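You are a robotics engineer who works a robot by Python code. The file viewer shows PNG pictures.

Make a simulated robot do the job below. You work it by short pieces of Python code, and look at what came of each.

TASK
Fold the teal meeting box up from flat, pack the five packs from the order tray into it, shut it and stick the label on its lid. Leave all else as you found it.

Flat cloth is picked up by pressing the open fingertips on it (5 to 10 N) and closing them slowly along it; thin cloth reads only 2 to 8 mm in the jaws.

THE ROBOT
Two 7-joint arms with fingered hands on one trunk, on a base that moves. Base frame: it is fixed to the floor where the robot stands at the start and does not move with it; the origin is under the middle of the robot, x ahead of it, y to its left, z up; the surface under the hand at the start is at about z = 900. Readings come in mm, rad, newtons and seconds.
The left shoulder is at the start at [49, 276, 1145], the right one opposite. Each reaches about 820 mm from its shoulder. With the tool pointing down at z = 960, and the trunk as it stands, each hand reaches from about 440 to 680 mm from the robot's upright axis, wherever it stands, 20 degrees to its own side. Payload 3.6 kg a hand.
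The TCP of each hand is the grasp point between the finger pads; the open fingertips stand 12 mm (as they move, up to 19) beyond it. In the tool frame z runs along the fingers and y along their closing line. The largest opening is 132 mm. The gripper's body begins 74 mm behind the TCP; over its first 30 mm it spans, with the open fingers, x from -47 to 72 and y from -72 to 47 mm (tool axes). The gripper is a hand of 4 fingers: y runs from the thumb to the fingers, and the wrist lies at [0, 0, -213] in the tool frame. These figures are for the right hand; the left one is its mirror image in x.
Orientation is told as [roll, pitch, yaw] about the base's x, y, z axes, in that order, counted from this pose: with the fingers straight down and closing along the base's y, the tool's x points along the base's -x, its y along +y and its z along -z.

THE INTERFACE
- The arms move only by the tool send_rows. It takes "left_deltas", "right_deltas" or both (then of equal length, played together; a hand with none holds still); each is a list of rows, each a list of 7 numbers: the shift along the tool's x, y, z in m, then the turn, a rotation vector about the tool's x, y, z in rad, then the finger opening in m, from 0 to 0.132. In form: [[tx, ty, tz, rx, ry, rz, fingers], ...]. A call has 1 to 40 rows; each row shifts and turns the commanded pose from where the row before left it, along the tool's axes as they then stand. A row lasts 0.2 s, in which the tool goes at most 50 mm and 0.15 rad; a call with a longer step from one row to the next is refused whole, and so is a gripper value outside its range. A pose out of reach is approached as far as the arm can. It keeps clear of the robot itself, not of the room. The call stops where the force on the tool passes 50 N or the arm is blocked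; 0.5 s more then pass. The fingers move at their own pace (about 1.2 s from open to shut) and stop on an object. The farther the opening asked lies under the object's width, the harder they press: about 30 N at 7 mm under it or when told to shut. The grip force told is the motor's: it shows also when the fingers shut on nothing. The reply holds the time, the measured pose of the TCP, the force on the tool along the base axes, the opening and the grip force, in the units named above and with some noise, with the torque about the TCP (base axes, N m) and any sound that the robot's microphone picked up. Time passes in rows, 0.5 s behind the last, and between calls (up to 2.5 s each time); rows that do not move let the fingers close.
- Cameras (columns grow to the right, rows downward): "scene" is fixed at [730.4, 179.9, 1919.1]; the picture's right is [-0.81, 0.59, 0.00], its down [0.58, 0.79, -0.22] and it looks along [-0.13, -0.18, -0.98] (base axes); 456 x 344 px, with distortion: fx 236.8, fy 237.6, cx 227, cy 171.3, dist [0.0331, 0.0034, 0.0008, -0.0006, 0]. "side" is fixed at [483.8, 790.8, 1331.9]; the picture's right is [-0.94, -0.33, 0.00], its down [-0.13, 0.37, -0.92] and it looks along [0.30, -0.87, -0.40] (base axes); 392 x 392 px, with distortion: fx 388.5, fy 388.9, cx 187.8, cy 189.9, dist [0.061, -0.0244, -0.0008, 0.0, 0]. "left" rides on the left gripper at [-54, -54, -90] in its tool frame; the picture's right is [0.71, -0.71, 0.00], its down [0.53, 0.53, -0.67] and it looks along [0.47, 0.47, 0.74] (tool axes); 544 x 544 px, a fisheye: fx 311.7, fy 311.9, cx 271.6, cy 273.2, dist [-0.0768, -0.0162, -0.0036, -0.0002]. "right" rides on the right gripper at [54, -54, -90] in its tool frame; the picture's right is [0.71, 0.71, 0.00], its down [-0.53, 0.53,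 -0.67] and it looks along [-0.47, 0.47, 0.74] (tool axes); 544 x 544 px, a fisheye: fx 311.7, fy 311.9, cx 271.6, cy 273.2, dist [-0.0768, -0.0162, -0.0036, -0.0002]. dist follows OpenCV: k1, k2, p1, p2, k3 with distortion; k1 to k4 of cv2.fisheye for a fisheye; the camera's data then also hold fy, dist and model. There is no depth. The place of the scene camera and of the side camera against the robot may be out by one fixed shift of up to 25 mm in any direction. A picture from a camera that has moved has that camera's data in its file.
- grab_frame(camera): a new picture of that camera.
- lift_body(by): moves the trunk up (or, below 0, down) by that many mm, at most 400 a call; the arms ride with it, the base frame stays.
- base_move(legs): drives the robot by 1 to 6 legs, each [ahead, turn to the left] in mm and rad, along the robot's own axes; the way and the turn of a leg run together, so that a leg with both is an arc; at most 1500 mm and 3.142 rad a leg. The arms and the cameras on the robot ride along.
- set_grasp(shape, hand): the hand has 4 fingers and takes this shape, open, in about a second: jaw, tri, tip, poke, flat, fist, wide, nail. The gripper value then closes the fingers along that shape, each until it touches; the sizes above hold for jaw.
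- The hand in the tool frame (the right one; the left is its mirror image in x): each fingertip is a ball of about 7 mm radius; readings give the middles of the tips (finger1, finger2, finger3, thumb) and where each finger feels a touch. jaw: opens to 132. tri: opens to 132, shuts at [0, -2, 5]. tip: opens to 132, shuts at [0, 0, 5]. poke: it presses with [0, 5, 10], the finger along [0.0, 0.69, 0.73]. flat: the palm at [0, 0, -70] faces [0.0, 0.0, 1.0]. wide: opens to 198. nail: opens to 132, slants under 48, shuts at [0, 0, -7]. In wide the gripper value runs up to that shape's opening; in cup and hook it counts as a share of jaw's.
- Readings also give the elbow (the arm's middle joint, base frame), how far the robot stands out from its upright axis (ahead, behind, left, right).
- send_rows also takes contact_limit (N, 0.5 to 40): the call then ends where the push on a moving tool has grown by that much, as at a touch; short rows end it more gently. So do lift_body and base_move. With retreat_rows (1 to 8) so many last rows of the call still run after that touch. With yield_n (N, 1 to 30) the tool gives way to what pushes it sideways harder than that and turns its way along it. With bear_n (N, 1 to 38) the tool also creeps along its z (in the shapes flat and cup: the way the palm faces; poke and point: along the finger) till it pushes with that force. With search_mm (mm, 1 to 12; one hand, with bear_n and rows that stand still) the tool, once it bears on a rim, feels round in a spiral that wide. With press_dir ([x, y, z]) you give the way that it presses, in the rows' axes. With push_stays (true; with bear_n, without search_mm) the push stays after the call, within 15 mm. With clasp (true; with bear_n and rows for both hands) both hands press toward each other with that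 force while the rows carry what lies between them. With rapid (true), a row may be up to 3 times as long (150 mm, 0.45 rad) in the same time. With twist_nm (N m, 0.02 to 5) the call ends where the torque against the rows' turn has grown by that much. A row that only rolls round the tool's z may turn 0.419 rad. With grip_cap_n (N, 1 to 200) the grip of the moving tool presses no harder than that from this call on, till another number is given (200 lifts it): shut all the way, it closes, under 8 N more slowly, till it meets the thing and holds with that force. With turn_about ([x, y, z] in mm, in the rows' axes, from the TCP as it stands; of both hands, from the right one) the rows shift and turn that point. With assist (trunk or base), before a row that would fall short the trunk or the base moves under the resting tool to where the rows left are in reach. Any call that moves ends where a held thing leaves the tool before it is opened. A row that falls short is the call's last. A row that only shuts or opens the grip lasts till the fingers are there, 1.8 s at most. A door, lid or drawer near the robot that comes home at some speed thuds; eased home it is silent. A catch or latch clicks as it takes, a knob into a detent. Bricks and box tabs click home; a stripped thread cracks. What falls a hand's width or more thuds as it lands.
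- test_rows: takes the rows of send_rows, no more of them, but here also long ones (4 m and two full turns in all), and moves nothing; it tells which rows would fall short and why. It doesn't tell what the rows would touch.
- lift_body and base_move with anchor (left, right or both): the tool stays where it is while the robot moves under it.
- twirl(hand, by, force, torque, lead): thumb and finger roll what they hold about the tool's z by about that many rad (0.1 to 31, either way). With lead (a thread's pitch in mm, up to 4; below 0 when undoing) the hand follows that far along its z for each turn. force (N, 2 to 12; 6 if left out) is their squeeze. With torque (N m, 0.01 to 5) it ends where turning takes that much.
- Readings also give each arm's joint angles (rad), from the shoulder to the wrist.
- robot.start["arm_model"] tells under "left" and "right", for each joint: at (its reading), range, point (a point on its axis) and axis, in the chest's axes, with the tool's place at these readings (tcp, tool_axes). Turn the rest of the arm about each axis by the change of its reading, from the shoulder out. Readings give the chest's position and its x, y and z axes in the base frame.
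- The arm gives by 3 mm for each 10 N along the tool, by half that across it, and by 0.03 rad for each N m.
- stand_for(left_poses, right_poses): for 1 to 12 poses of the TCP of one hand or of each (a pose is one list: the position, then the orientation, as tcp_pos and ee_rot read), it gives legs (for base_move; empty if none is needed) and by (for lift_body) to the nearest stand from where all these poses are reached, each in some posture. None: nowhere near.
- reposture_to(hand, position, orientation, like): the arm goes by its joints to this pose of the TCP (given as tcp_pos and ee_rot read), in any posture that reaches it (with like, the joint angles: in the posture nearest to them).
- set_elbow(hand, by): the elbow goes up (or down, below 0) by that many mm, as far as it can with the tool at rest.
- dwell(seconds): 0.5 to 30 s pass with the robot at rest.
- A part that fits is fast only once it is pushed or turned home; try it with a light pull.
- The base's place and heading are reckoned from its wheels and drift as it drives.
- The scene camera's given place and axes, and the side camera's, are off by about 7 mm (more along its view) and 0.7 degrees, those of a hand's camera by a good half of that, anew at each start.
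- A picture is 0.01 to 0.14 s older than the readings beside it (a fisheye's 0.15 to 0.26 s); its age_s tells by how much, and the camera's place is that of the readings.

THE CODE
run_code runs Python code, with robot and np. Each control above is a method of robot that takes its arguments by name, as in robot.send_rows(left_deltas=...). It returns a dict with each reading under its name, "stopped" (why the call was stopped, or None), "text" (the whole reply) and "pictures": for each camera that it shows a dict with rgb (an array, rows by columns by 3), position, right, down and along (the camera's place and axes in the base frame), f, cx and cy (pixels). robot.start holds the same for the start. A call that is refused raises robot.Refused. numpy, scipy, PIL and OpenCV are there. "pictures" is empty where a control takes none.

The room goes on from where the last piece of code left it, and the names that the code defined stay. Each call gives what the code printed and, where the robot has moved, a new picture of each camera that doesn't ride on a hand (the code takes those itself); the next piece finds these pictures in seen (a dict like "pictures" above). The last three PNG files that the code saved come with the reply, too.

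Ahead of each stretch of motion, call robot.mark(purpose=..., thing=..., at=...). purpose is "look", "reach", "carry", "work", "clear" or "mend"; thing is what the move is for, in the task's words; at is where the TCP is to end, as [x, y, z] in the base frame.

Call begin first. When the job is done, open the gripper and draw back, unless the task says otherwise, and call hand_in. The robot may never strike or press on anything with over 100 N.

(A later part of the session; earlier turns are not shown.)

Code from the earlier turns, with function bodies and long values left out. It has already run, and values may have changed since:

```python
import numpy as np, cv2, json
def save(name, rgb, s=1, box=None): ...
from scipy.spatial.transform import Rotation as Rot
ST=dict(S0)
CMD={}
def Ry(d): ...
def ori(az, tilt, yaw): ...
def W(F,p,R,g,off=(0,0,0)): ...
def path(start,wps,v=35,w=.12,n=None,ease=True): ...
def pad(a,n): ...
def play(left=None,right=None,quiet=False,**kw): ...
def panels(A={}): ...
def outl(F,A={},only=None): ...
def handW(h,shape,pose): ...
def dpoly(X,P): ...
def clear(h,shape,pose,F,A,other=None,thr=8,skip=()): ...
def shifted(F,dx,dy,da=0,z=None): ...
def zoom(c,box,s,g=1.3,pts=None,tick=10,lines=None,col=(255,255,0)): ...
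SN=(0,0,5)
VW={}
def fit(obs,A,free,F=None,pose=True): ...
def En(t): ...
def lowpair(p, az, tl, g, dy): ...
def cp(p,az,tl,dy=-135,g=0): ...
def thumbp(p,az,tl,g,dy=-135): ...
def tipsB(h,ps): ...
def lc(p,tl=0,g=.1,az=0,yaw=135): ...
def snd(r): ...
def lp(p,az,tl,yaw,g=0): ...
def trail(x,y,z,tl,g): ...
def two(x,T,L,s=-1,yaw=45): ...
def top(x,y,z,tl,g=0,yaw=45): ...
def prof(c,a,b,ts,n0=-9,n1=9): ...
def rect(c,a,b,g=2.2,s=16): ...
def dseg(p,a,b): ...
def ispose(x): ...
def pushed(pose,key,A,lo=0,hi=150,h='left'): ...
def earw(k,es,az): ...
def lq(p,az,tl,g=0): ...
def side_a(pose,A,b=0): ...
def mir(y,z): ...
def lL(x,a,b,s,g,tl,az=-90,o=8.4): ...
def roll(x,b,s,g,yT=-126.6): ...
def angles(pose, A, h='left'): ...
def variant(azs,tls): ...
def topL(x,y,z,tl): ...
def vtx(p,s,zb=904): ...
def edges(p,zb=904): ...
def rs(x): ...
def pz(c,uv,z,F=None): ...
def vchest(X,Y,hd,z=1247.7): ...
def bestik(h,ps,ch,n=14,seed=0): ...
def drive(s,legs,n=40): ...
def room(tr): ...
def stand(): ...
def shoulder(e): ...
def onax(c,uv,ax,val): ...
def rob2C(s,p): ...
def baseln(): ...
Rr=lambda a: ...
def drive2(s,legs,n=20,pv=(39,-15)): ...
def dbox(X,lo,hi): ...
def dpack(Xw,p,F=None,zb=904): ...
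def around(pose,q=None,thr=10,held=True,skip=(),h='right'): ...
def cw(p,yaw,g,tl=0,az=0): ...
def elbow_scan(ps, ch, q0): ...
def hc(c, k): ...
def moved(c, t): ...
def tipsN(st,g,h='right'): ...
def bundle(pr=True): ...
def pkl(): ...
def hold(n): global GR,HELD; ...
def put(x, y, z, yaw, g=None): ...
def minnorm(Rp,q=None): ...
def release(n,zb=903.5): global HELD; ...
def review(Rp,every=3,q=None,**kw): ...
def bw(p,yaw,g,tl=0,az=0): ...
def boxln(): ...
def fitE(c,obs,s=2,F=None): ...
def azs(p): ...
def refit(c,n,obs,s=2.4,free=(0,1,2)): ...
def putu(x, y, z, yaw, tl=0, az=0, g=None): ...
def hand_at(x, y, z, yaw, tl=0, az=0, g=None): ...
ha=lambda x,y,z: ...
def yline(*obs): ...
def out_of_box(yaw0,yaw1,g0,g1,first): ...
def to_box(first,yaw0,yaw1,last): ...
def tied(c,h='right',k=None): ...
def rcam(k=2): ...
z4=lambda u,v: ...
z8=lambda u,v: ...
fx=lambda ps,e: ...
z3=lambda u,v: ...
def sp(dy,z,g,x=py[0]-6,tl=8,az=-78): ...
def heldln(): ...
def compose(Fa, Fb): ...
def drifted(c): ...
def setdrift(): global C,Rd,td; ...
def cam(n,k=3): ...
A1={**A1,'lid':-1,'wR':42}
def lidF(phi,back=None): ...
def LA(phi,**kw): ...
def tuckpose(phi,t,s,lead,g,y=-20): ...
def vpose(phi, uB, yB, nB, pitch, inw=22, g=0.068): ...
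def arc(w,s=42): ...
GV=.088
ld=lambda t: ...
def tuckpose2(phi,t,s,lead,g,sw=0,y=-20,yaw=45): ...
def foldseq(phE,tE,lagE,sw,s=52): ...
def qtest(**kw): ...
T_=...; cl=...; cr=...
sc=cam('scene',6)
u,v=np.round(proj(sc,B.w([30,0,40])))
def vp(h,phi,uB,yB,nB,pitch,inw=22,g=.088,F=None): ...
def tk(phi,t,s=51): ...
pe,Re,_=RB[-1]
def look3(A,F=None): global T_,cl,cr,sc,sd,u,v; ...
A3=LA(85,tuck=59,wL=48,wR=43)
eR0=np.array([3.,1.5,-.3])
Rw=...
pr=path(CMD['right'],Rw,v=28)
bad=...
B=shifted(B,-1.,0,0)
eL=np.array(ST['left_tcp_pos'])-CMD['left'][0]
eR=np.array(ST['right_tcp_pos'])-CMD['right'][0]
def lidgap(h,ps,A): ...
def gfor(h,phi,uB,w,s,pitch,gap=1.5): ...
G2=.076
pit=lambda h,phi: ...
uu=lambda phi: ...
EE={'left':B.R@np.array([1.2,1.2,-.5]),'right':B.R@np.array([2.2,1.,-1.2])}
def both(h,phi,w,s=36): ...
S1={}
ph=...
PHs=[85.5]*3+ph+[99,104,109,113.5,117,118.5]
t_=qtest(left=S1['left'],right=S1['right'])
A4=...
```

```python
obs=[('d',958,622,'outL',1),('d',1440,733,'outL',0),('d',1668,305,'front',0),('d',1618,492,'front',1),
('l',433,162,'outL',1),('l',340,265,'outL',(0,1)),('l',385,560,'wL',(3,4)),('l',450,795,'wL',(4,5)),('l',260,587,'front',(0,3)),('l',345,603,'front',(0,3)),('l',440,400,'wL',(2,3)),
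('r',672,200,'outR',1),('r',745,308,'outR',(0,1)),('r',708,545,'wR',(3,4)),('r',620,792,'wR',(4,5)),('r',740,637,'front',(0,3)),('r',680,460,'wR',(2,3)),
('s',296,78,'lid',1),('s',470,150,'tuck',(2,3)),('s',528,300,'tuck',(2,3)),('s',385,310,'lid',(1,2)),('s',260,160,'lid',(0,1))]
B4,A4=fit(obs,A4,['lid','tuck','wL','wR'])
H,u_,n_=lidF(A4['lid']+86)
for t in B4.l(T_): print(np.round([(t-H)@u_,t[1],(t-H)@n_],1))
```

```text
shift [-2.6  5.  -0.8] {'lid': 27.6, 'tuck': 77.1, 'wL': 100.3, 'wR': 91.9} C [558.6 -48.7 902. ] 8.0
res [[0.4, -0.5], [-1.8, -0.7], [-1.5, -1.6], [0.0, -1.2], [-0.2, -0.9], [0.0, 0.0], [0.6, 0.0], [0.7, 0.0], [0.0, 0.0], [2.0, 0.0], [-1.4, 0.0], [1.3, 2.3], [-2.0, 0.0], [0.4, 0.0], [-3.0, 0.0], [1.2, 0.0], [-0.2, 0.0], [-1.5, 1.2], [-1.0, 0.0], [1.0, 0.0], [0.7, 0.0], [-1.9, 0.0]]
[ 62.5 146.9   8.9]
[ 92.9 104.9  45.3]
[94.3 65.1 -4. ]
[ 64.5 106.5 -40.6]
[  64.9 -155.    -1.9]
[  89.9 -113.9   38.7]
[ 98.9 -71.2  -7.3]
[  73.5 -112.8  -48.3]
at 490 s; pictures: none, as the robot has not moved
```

```python
B=B4; PH0=115.
def rotH(p,d): H=lidF(90)[0]; return B.w(H+Ry(-d)@(B.l(p)-H))
print(np.round(Ry(-30)@np.array([0,0,1.]),2))
r_=G2*500+7; TIP4=np.array([[r_,0,5],[0,r_,5],[-r_,0,5],[0,-r_,5]])
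def tipl(h,which):
    p,R,g=CMD[h]; t=B.l(p+TIP4@R.T); return TIP4[t[:,0].argmin()] if which=='front' else TIP4[abs(t[:,1]).argmin()]
S2={}; ks=np.array([.05,.16,.32,.5,.68,.84,.95,1]); D=29.
for h,kp,dy in(('left',.57,0),('right',.75,3.5)):
    p,R,g=CMD[h]; tl=tipl(h,'front'); t0=p+R@tl; o=[]
    for i,x in enumerate(ks):
        R_=B.R@Ry(-kp*D*x)@B.R.T@R; H,u_,n_=lidF(PH0+D*x)
        t=rotH(t0,D*x)+B.R@(np.array([0,dy*min(1,(i+1)/2),0])-2*x*u_)
        o.append((t-R_@tl,R_,g))
    S2[h]=o
for i in(0,3,7):
    for h,kk in(('left','wL'),('right','wR')):
        e=np.array(ST[h+'_tcp_pos'])-CMD[h][0]; ps=(S2[h][i][0]+e,)+S2[h][i][1:]; A=LA(PH0+D*ks[i],tuck=62,wL=100,wR=98)
        print(i,h,pushed(ps,kk,A,0,140,h),round(lidgap(h,ps,A),1),clear(h,'jaw',ps,B,A,skip=('wL','wR','lid'),thr=14))
t_=qtest(left=S2['left'],right=S2['right']); print(t_)
```

```text
[-0.5   0.    0.87]
0 left (np.float64(104.0), 'tip1', [1.0, 105.0, 139.0]) -2.6 {}
0 right (np.float64(96.0), 'tip1', [7.0, -112.0, 140.0]) 1.9 {'tuck': (13, 'f2')}
3 left (np.float64(104.0), 'tip1', [-11.0, 105.0, 118.0]) -2.9 {}
3 right (np.float64(98.0), 'tip1', [-5.0, -111.0, 120.0]) 1.7 {}
7 left (np.float64(104.0), 'tip1', [-18.0, 105.0, 93.0]) -3.6 {'inL': (13, 'tip1')}
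7 right (np.float64(98.0), 'tip1', [-13.0, -111.0, 95.0]) 1.2 {}
every row is in reach
at 490 s; pictures: scene, side
```

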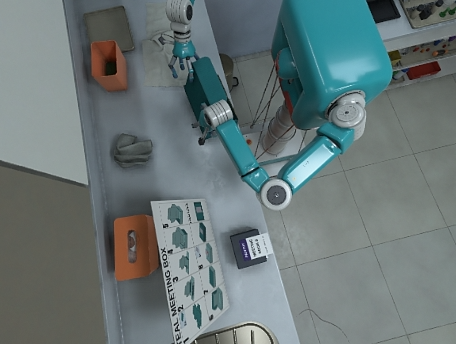

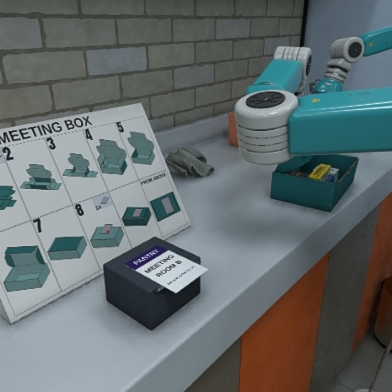

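```python
robot.mark(purpose='work',thing='lid of the box',at=[float(x) for x in S2['right'][-1][0]])
r=play(left=S2['left']+S2['left'][-1:]*2,right=S2['right']+S2['right'][-1:]*2,contact_limit=10); print(r['stopped'],snd(r))
A5=LA(144,tuck=62,wL=102,wR=97); look3(A5)
```

```text
t 492.8 stopped: None
left pos [ 566.6   60.4 1017.7] err [1.2 1.4 1.2] rerr [-0.009 -0.     0.005] F [0.9 1.4 3.4] w 76.3 0.1 q [ 1.14  0.85 -1.02  2.21 -2.11  1.37  1.64] elb [ 444.  414. 1159.]
right pos [ 594.6 -156.9 1024.9] err [ 2.3  1.3 -1.3] rerr [0.002 0.003 0.002] F [ 0.7 -1.2 -1.4] w 76.0 0.1 q [ 1.61  1.12 -1.66  2.17 -2.09  0.67  1.39] elb [ 398. -507. 1291.]
  > left_mean force: [1.68, 0.54, 3.65]
  > left_touch: [-, [4.9, 44.3, 10.5], [46.3, 4.3, 13.5], -]
  > right_mean force: [-0.26, -1.31, -0.22]
  > right_touch: [-, [-4.2, 45.3, 10.5], -, -]
  > left joints allow a turn about the tool's z of: [6.109, -1.92]
  > right joints allow a turn about the tool's z of: [2.793, -5.411]
None None
at 493 s; pictures: scene, side, a.png, b.png, c.png
```

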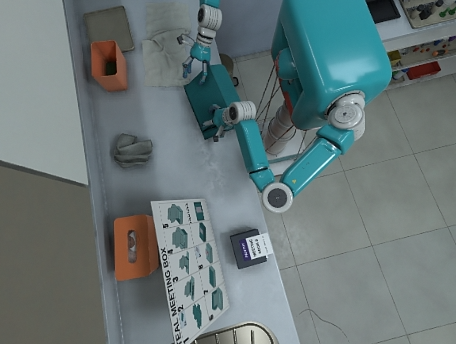

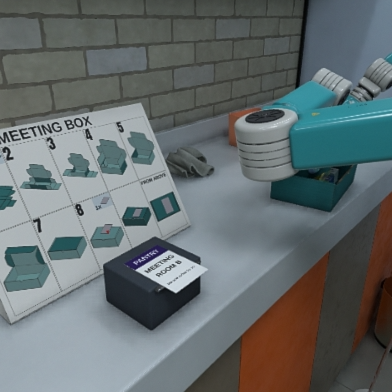

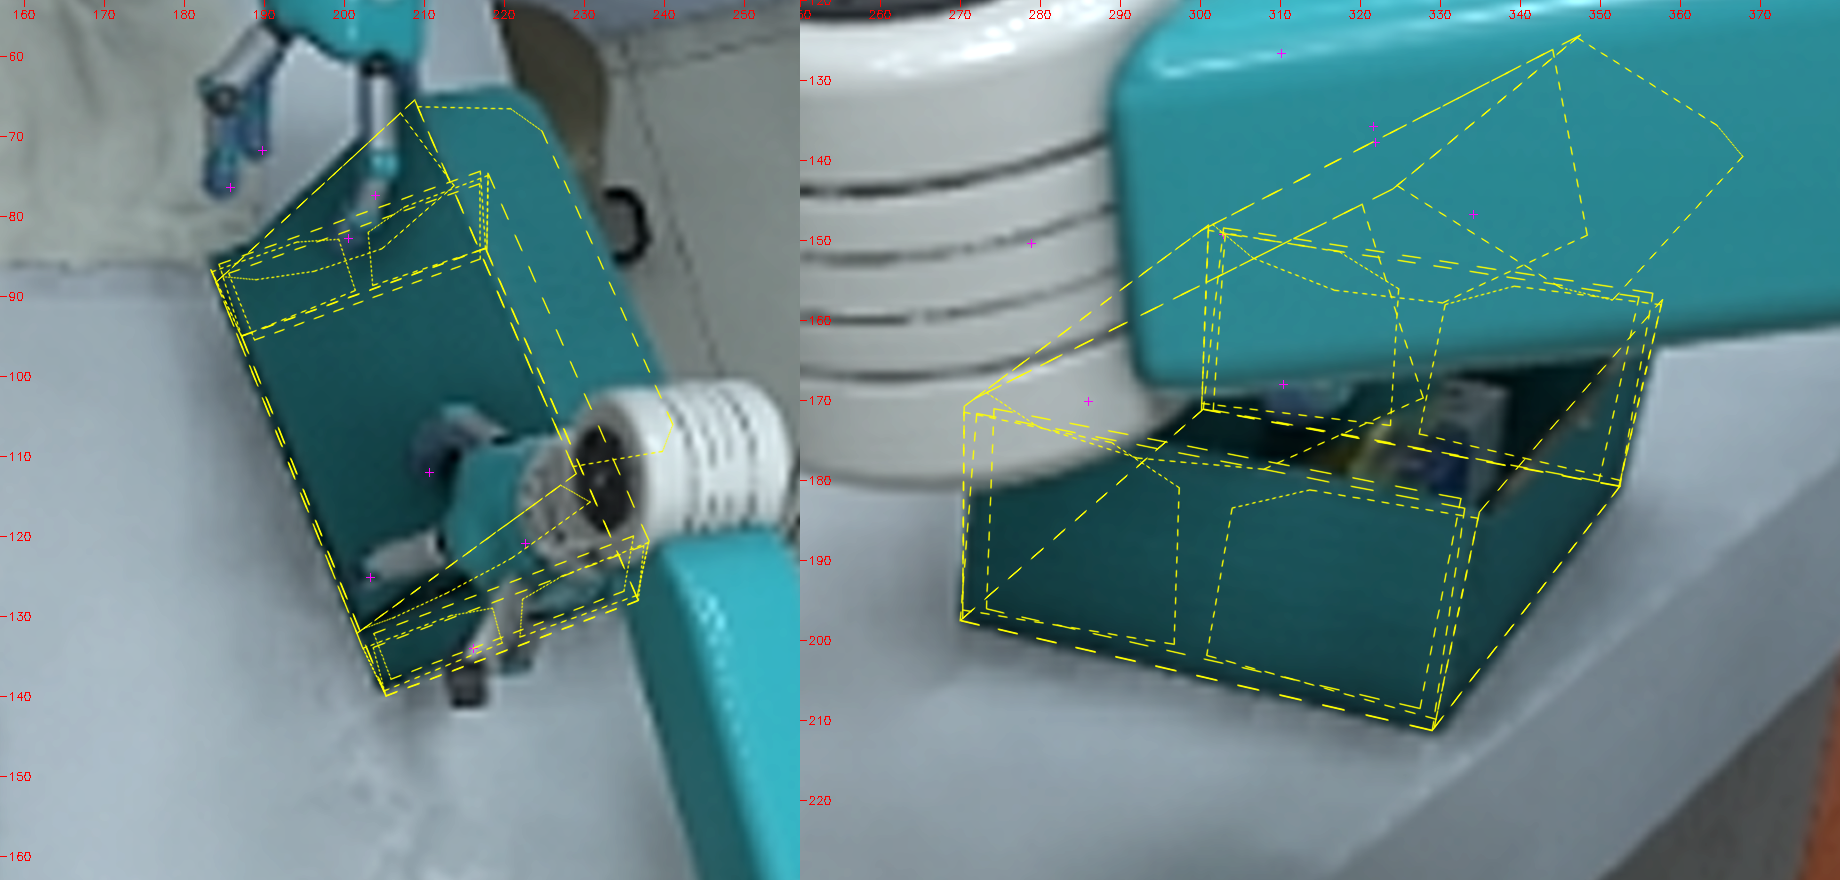

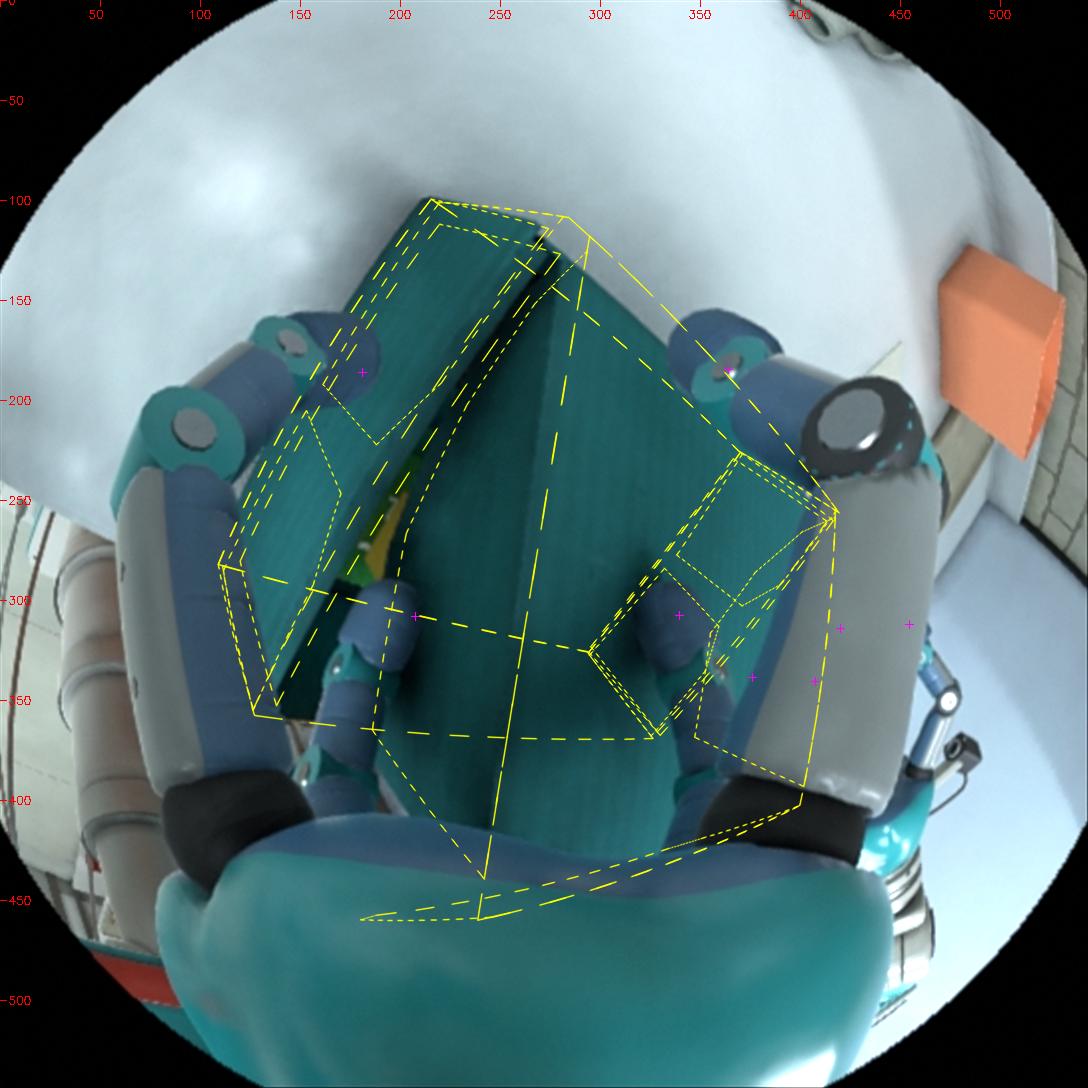

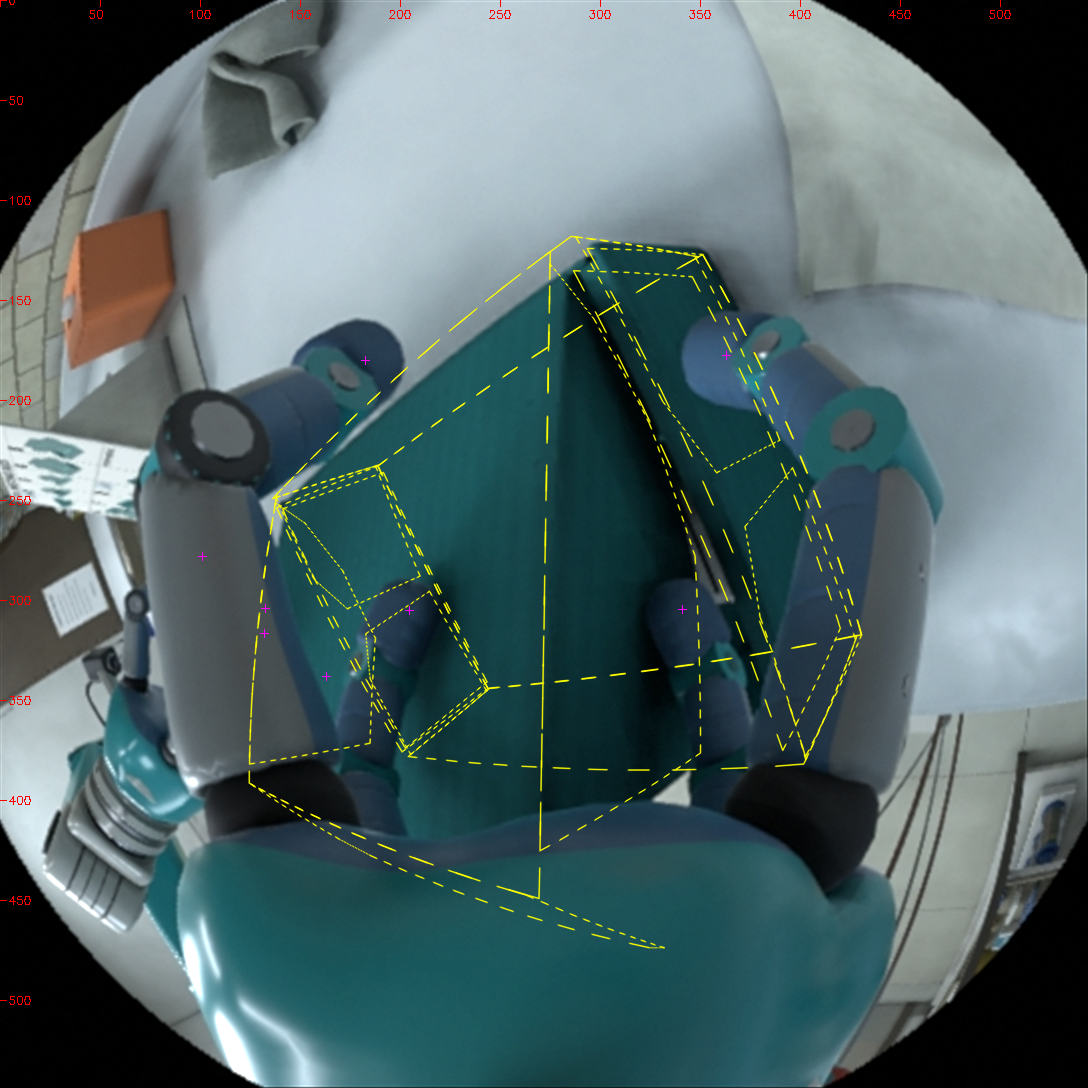

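```python
def gam(c,g=.6):
    d=dict(c); d['rgb']=(255*(np.asarray(c['rgb'],float)/255)**g).astype(np.uint8) if np.asarray(c['rgb']).max()>1.5 else c['rgb']**g; return d
save('b.png',zoom(gam(cl),(100,80,400,440),3,pts=T_,tick=20)); save('c.png',zoom(gam(cr),(150,90,450,450),3,pts=T_,tick=20))
save('a.png',zoom(gam(sc),(u-40,v-45,u+50,v+45),11,pts=T_))
print(B.l(T_).round(1))
```

```text
[[  30.1  146.1   94.8]
 [ -15.3  103.5   95.6]
 [  20.1   64.2  127.4]
 [  67.   106.   128.2]
 [  33.5 -151.7  104.2]
 [ -14.1 -111.4   93.9]
 [  12.9  -68.1  132.4]
 [  59.7 -109.8  143.6]]
at 493 s; pictures: b.png, c.png, a.png
```

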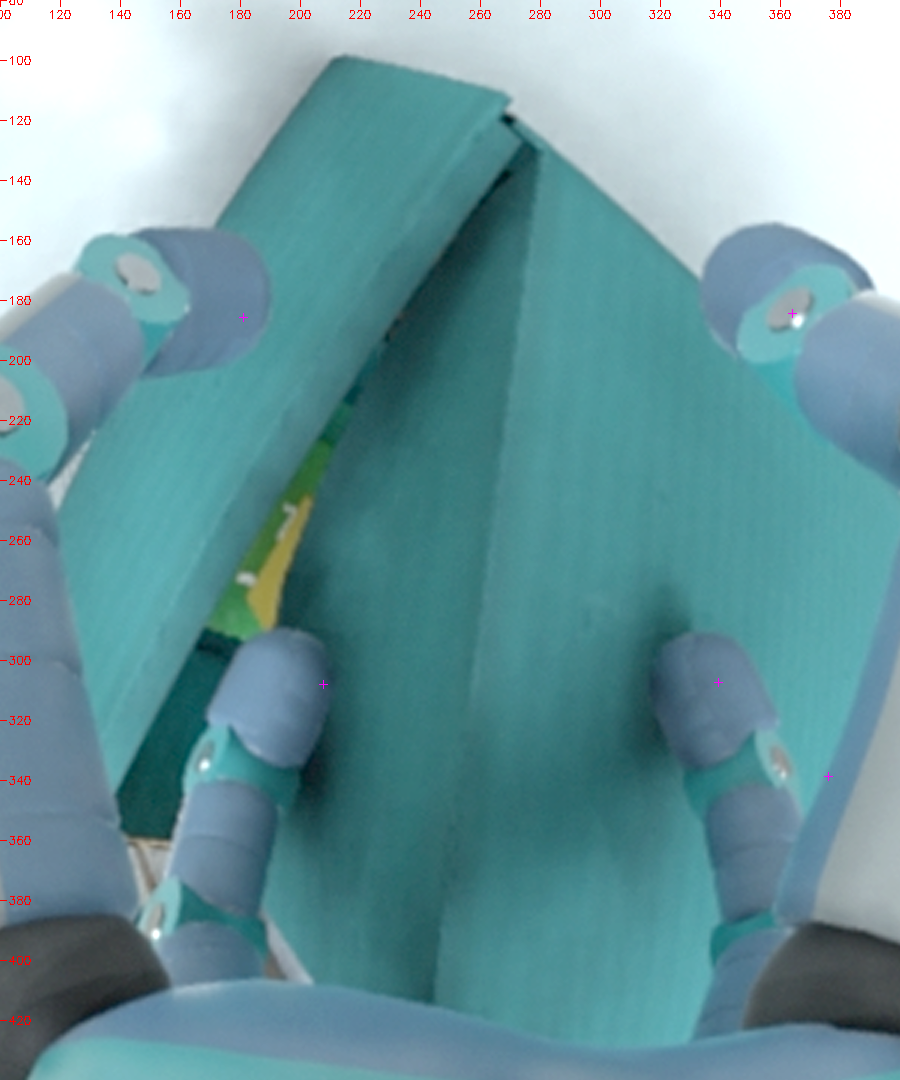

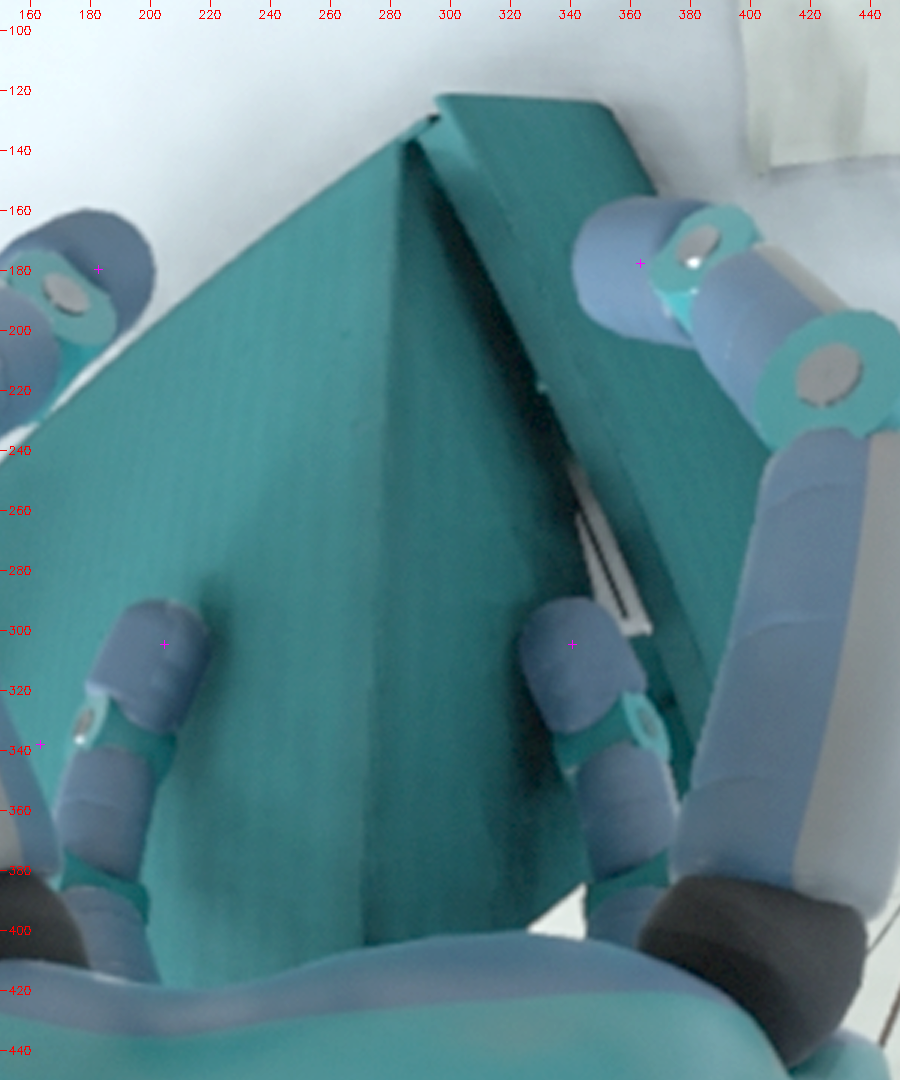

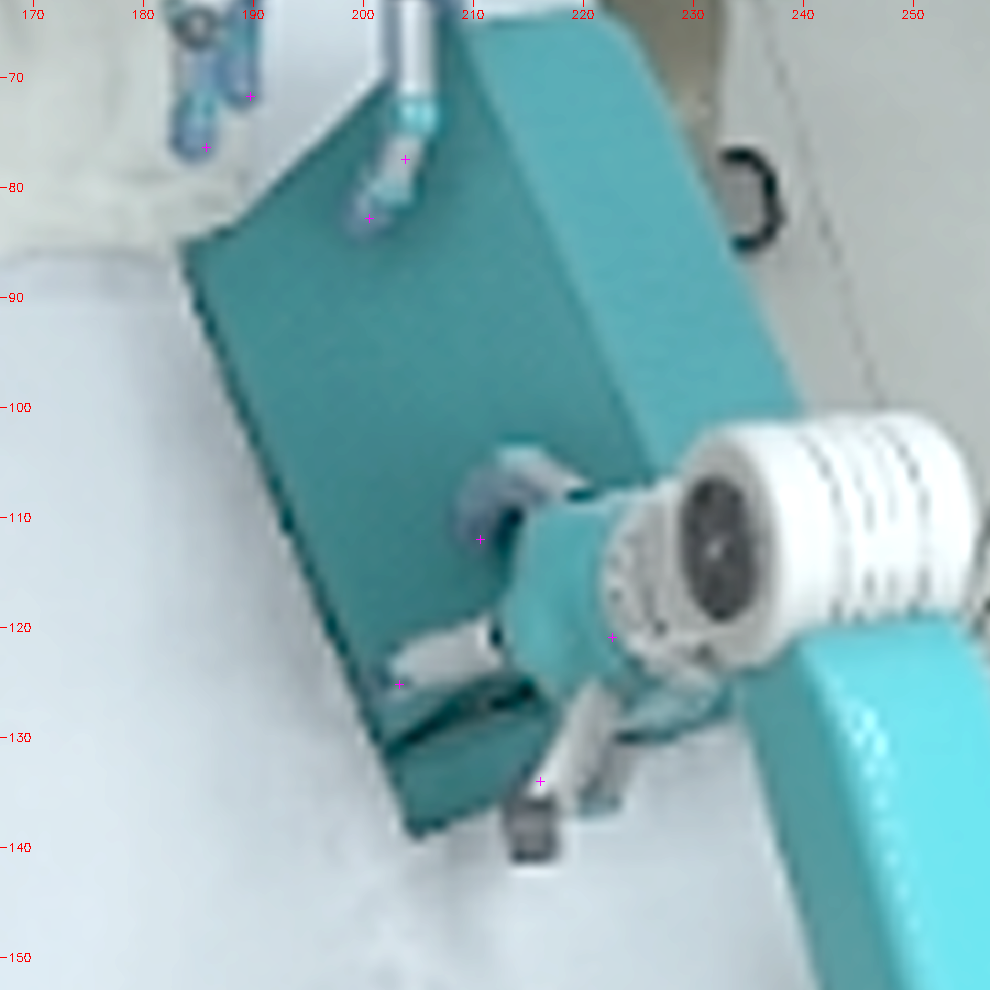

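```python
VW['l']=(cl,100,80,3,0); VW['r']=(cr,150,90,3,0); VW['s']=(sc,u-40,v-45,11,0)
obs=[('l',340,55,'outL',1),('l',505,93,'outL',2),('l',220,222,'outL',(0,1)),('l',542,148,'lid',3),('l',690,268,'lid',(0,3)),('l',500,460,'lid',(2,3)),('l',437,990,'lid',(2,3)),('l',290,570,'wL',(3,4)),('l',295,955,'wL',(4,5)),('l',145,842,'front',(0,3)),('l',260,545,'inL',(0,1)),
('r',605,102,'outR',1),('r',440,95,'outR',2),('r',655,190,'outR',(0,1)),('r',402,148,'lid',0),('r',200,300,'lid',(0,3)),('r',30,435,'lid',(0,3)),('r',380,520,'lid',(0,1)),('r',363,930,'lid',(0,1)),('r',555,905,'wR',(4,5)),('r',572,455,'inR',(0,1)),('r',650,630,'inR',(0,1)),
('s',463,28,'lid',1),('s',650,475,'lid',(1,2)),('s',550,225,'lid',(1,2)),('s',690,160,'tuck',(2,3)),('s',800,400,'tuck',(2,3)),('s',415,838,'outL',1),('s',300,160,'lid',(0,1)),
('d',958,622,'outL',1),('d',1433,732,'outL',0),('d',1620,488,'front',1)]
B5,A5=fit(obs,A5,['back','lid','tuck','wL','wR'])
pn=panels(A5); print(pn['lid'].round(1),pn['tuck'].round(1))
ln=outl(B5,A5)
save('b.png',zoom(gam(cl),(100,80,400,440),3,lines=ln,tick=20)); save('c.png',zoom(gam(cr),(150,90,450,450),3,lines=ln,tick=20)); save('a.png',zoom(gam(sc),(u-40,v-45,u+50,v+45),11,lines=ln))
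```

```text
shift [ 0.2 -0.1  0.1] {'back': 92.3, 'lid': 49.3, 'tuck': 64.1, 'wL': 100.5, 'wR': 105.3} C [558.8 -48.9 902. ] 8.1
res [[1.6, 0.6], [2.7, 1.3], [-2.1, 0.0], [2.2, 0.4], [0.5, 0.0], [-1.6, 0.0], [-0.8, 0.0], [0.5, 0.0], [-1.1, 0.0], [-0.4, 0.0], [-0.9, 0.0], [-0.5, 1.9], [-1.8, 0.9], [1.8, 0.0], [-1.5, -1.1], [-2.4, 0.0], [0.3, 0.0], [-0.4, 0.0], [-0.8, 0.0], [0.0, 0.0], [0.7, 0.0], [1.4, 0.0], [1.4, -3.9], [4.2, 0.0], [2.2, 0.0], [0.3, 0.0], [-0.3, 0.0], [1.3, 2.2], [-3.0, 0.0], [0.3, -0.5], [-0.3, -0.5], [-0.7, -0.2]]
[[  73.1 -108.    73.9]
 [ -45.2 -108.   167.8]
 [ -45.2  108.   167.8]
 [  73.1  108.    73.9]] [[ -45.2 -104.   167.8]
 [ -93.9 -102.   144.4]
 [-105.6  -88.   138.7]
 [-105.6   88.   138.7]
 [ -93.9  102.   144.4]
 [ -45.2  104.   167.8]]
at 493 s; pictures: b.png, c.png, a.png
```

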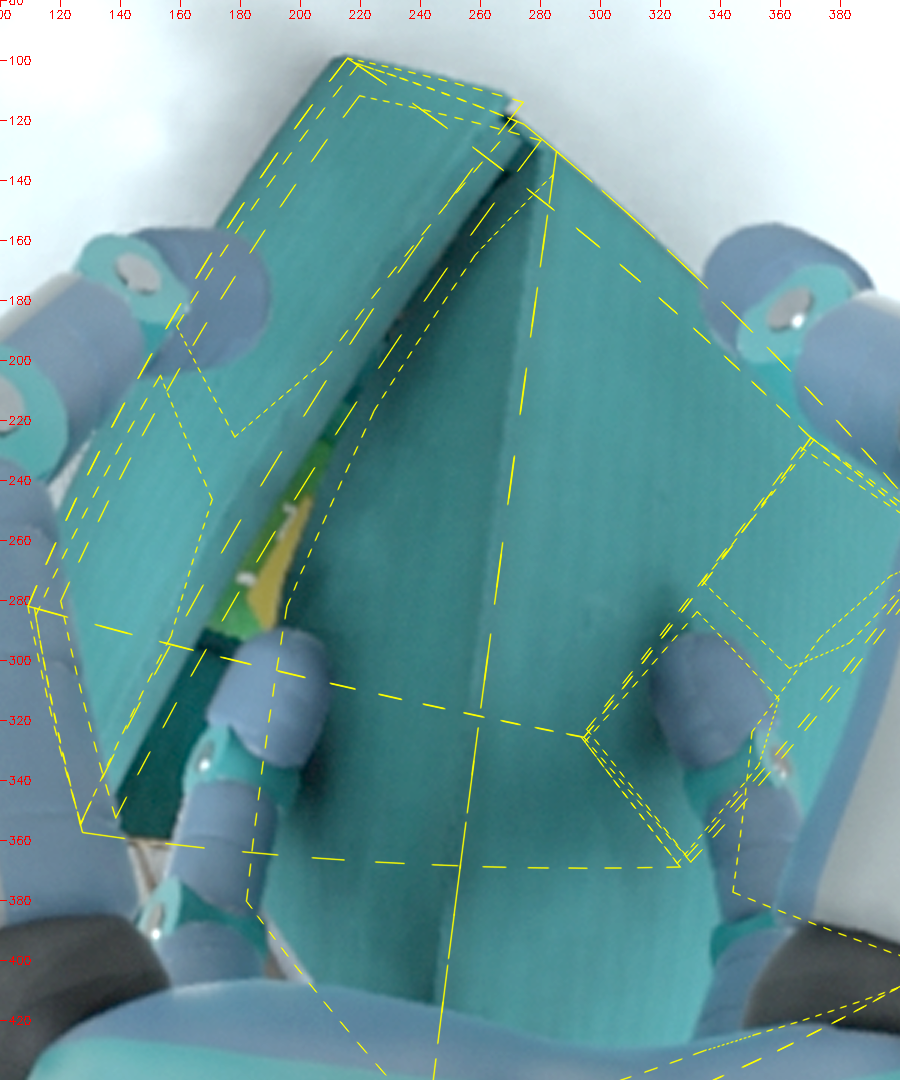

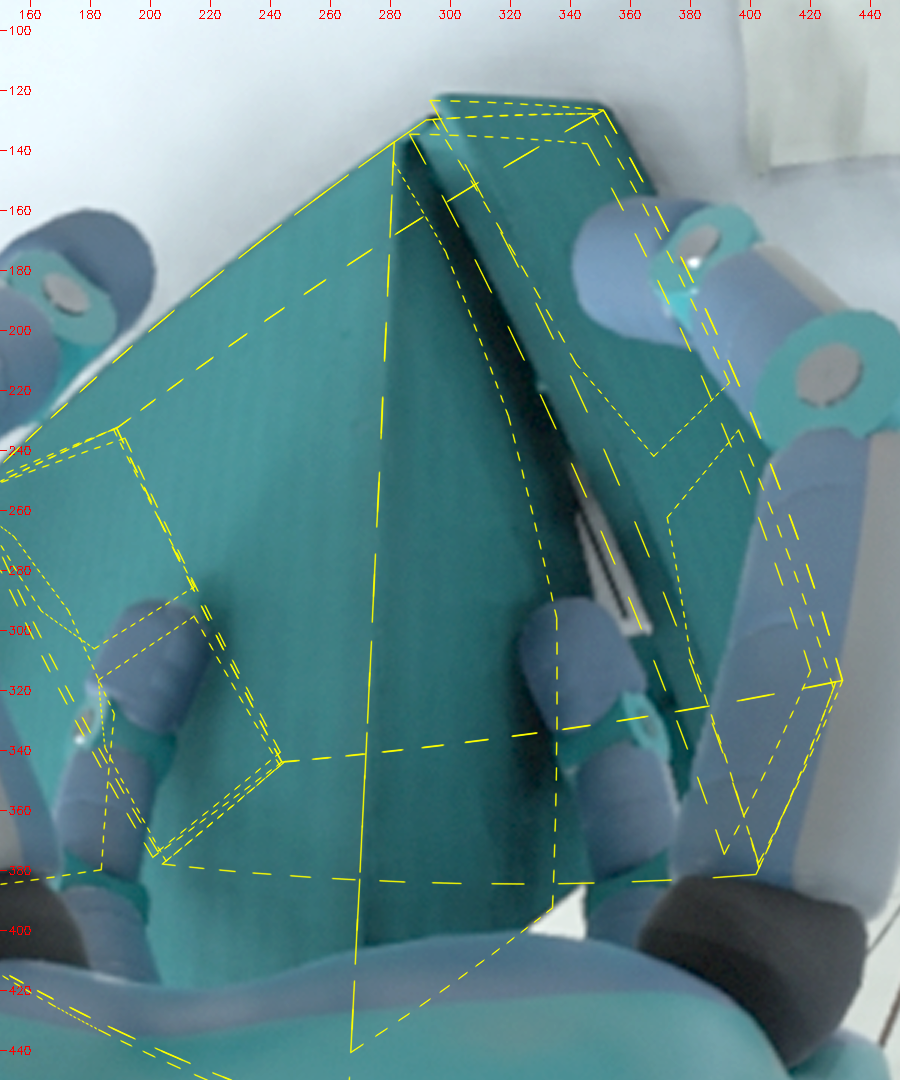

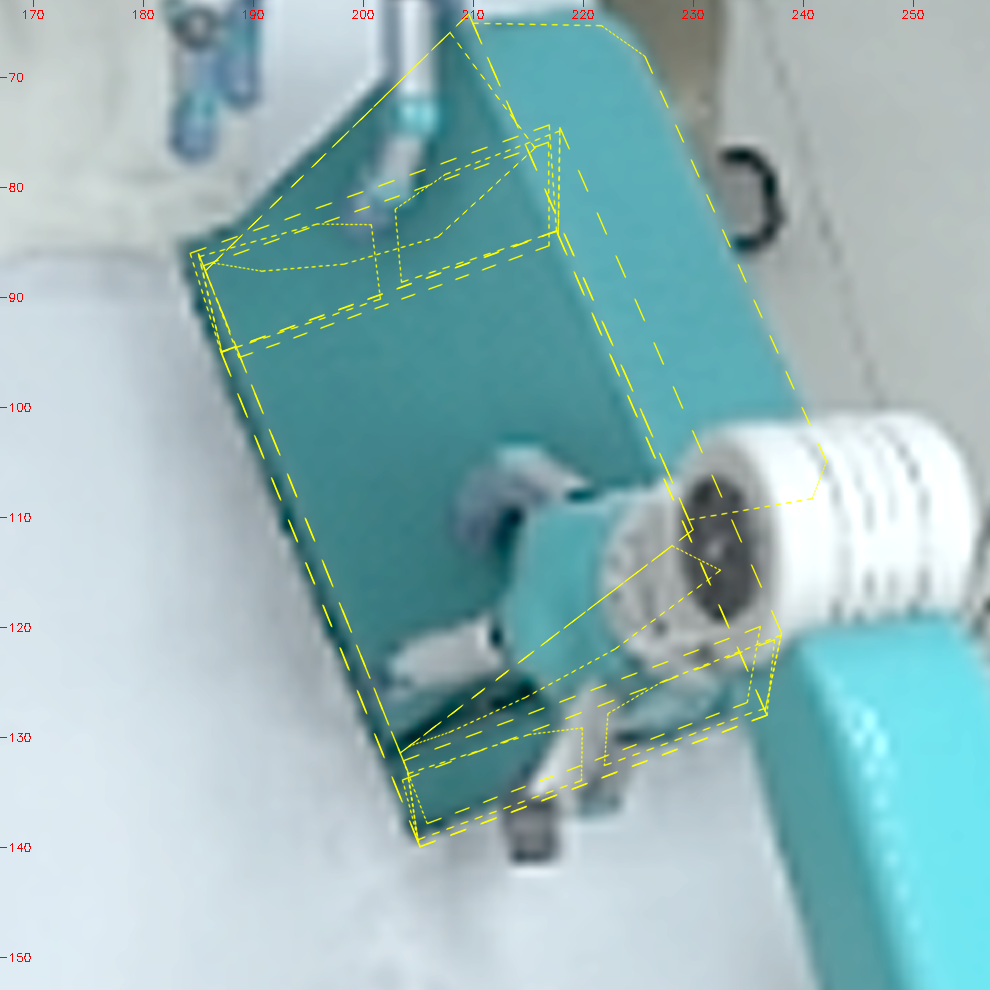

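```python
B=B5; A1={**A1,'back':92.3}; PH0=141.6
EE={h:np.array(ST[h+'_tcp_pos'])-CMD[h][0] for h in('left','right')}
def about(ps,tl,t,dR): R_=B.R@dR@B.R.T@ps[1]; return (t-R_@tl,R_,ps[2])
# left: inner fingertip stays on the lid, the hand rights itself about it
tlL=tipl('left','inner'); tL=CMD['left'][0]+CMD['left'][1]@tlL
RLend=B.R@ori(-90,-3,68); dRv=Rot.from_matrix(B.R.T@RLend@CMD['left'][1].T@B.R).as_rotvec()
print(np.degrees(np.linalg.norm(dRv)))
Lp=[about(CMD['left'],tlL,rotH(tL,d),Rot.from_rotvec(dRv*x).as_matrix()) for d,x in zip((1,3,5,6,6.3,6.3,6.3,6.3,6.3,6.3),(0,0,.02,.08,.2,.38,.58,.78,.93,1))]
tlR=tipl('right','front'); tR=CMD['right'][0]+CMD['right'][1]@tlR
Rp=[about(CMD['right'],tlR,rotH(tR,d)+B.R@[0,dy,0],np.eye(3)) for d,dy in((1,0),(3,0),(4.6,-.5),(5.2,-4))]
def cone(p,pitch,inw=0,yaw=45,g=0.): return W(B,p,Ry(-pitch)@ori(90,inw,yaw),g,SN)
pR=Rp[-1]
for yaw in(45,90,135):
    Rw=[(pR[0]+B.R@[0,-16,14],pR[1],G2),cone((-2,-135,178),32,18,90+(yaw-90)*.2,.055),cone((-65,-80,203),32,10,90+(yaw-90)*.6,.015),cone((-105,-5,184),32,2,yaw,0),cone((-110,28,158),32,0,yaw)]
    pr=Rp+path(pR,Rw,v=28)
    push=[cone((-100,28,138),32,0,yaw),cone((-76,28,118),34,0,yaw),cone((-76,28,96),36,0,yaw)]
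    print(yaw,qtest(left=Lp,right=pr+push))
    o=minnorm(pr+push); print([(q.round(1).tolist(),round(e)) for q,e,_ in o[-4::3]])
```

```text
38.06060608577811
45 every row is in reach
[([2.0, 0.5, -1.5, 2.3, -1.9, 1.4, 3.0], 0), ([1.9, 0.4, -1.7, 2.2, -2.1, 1.4, 3.0], 0)]
90 every row is in reach
[([2.1, 0.5, -1.6, 2.3, -1.8, 1.3, 2.2], 0), ([2.0, 0.4, -1.8, 2.2, -2.1, 1.3, 2.3], 0)]
135 every row is in reach
[([2.1, 0.5, -1.6, 2.3, -1.8, 1.3, 1.4], 0), ([2.0, 0.3, -1.8, 2.2, -2.1, 1.3, 1.5], 0)]
at 493 s; pictures: scene, side
```

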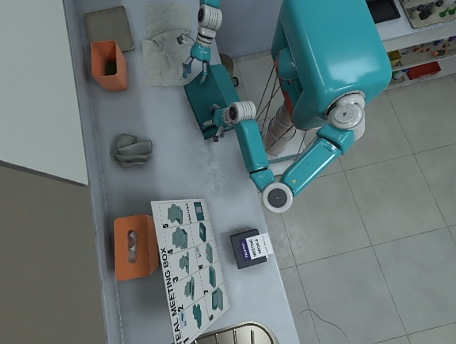

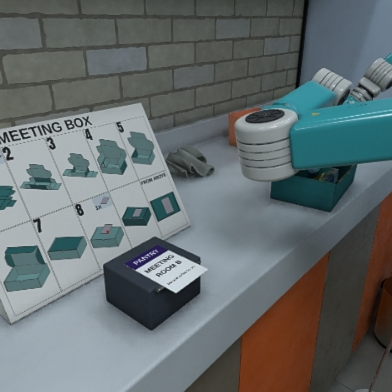

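```python
Rw=[(pR[0]+B.R@[0,-16,14],pR[1],G2),cone((-2,-135,178),33,18,90,.055),cone((-65,-80,203),34,10,90,.015),cone((-105,-5,184),35,2,90,0),cone((-110,26,158),36,0,90)]
pr=Rp+path(pR,Rw,v=28); n=len(pr); pl=pad(Lp,n); dd=[1,3,5,6]+[6.3]*30
for i in range(n):
    A=LA(PH0+dd[i],tuck=64,wL=90 if i>5 else 101,wR=90 if i>3 else 98)
    a=(pl[i][0]+EE['left'],)+pl[i][1:]; b=(pr[i][0]+EE['right'],)+pr[i][1:]
    print(i,B.l(a[0]+a[1]@tipl('left','front')).round(),clear('left','jaw',a,B,A,thr=9),B.l(b[0]).round(),clear('right','jaw',b,B,A,other=('left','jaw',a),thr=9))
for p_,ph_ in(((-76,26,118),148),((-76,26,108),154),((-76,26,96),166)):
    print(ph_,pushed(cone(p_,36,0,90),'tuck',LA(ph_),60,130,'right'),clear('right','jaw',cone(p_,36,0,90),B,LA(ph_,tuck=108,wL=90,wR=90),skip=('tuck',),thr=15))
print(qtest(left=Lp,right=pr))
```

```text
0 [-18. 105.  94.] {'lid': (0, 'tip2'), 'wL': (-4, 'tip1')} [  20. -112.  121.] {'lid': (0, 'tip2'), 'wR': (0, 'tip1')}
1 [-20. 105.  92.] {'lid': (0, 'tip2'), 'wL': (-4, 'tip1')} [  19. -112.  118.] {'lid': (0, 'tip2'), 'inR': (8, 'tip1'), 'wR': (0, 'tip1')}
2 [-21. 105.  90.] {'lid': (0, 'tip2'), 'wL': (-4, 'tip1')} [  19. -113.  116.] {'lid': (1, 'tip2'), 'outR': (7, 'tip1'), 'inR': (5, 'tip1'), 'wR': (0, 'tip1')}
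3 [-22. 107.  91.] {'lid': (0, 'tip2'), 'wL': (-2, 'tip1')} [  19. -116.  115.] {'lid': (1, 'tip2'), 'outR': (5, 'tip1'), 'inR': (5, 'tip1'), 'wR': (4, 'tip1')}
4 [-21. 110.  95.] {'lid': (0, 'tip2'), 'wL': (0, 'tip1')} [  20. -128.  122.] {'lid': (9, 'tip2')}
5 [-20. 114. 101.] {'lid': (0, 'tip2'), 'wL': (2, 'tip1')} [  13. -133.  147.] {}
6 [-18. 117. 108.] {'lid': (0, 'tip2'), 'wL': (1, 'tip1')} [   3. -135.  173.] {}
7 [-15. 120. 116.] {'lid': (0, 'tip2'), 'wL': (4, 'tip1')} [ -16. -130.  191.] {}
8 [-12. 122. 121.] {'lid': (0, 'tip2'), 'wL': (5, 'f1')} [ -36. -114.  199.] {}
9 [-11. 122. 124.] {'lid': (0, 'tip2'), 'wL': (6, 'tip1')} [-54. -94. 205.] {}
10 [-11. 122. 124.] {'lid': (0, 'tip2'), 'wL': (6, 'tip1')} [-71. -72. 205.] {}
11 [-11. 122. 124.] {'lid': (0, 'tip2'), 'wL': (6, 'tip1')} [-85. -49. 202.] {}
12 [-11. 122. 124.] {'lid': (0, 'tip2'), 'wL': (6, 'tip1')} [-98. -25. 195.] {}
13 [-11. 122. 124.] {'lid': (0, 'tip2'), 'wL': (6, 'tip1')} [-106.   -1.  185.] {}
14 [-11. 122. 124.] {'lid': (0, 'tip2'), 'wL': (6, 'tip1')} [-110.   20.  168.] {}
15 [-11. 122. 124.] {'lid': (0, 'tip2'), 'wL': (6, 'tip1')} [-110.   27.  161.] {}
148 (np.float64(109.0), 'tip3', [-70.0, 26.0, 122.0]) {'lid': (12, 'f3')}
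154 (np.float64(117.0), 'tip3', [-70.0, 26.0, 112.0]) {'lid': (6, 'f3')}
166 (np.float64(130.0), 'tip3', [-70.0, 26.0, 100.0]) {'front': (12, 'tip1'), 'lid': (-4, 'f3')}
every row is in reach
at 493 s; pictures: scene, side
```

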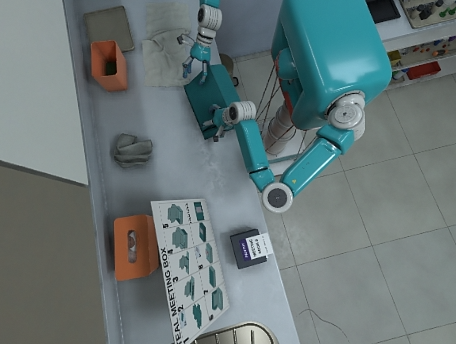

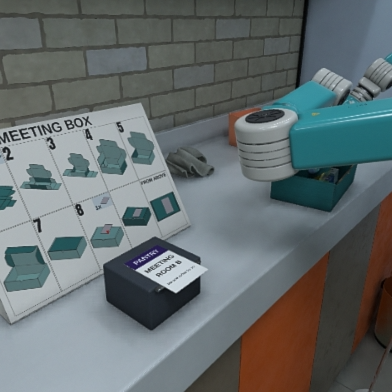

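```python
pr2=Rp+[fx(p,EE['right']*min(1,(i+1)/5)) for i,p in enumerate(pr[4:])]
robot.mark(purpose='reach',thing='tuck flap of the box lid',at=[float(x) for x in pr2[-1][0]])
r=play(left=Lp,right=pr2+pr2[-1:]*2); print(r['stopped'],snd(r))
A6=LA(148,tuck=64,wL=90,wR=90); look3(A6)
```

```text
t 496.7 stopped: None
left pos [ 574.8   59.6 1028.3] err [ 1.7  1.7 -0.5] rerr [-0.001  0.001 -0.001] F [0.9 1.6 2.3] w 76.2 0.1 q [ 1.42  0.62 -1.13  1.69 -1.61  1.73  1.12] elb [ 487.  325. 1213.]
right pos [ 443.6  -37.9 1065.2] err [ 2.6  2.3 -0.1] rerr [-0.002  0.002  0.002] F [-0.  -0.2  0. ] w 0.0 11.9 q [ 2.08  0.44 -1.59  2.35 -1.92  1.39  2.27] elb [ 443. -276. 1384.]
  > left_mean force: [1.73, 0.84, 2.31]
  > left_touch: [-, -, [45.6, 3.7, 13.3], -]
  > right_mean force: [-0.22, 0.37, -0.18]
  > left joints allow a turn about the tool's z of: [4.014, -1.92]
  > right joints allow a turn about the tool's z of: [1.047, -5.76]
None None
at 497 s; pictures: scene, side, a.png, b.png, c.png
```

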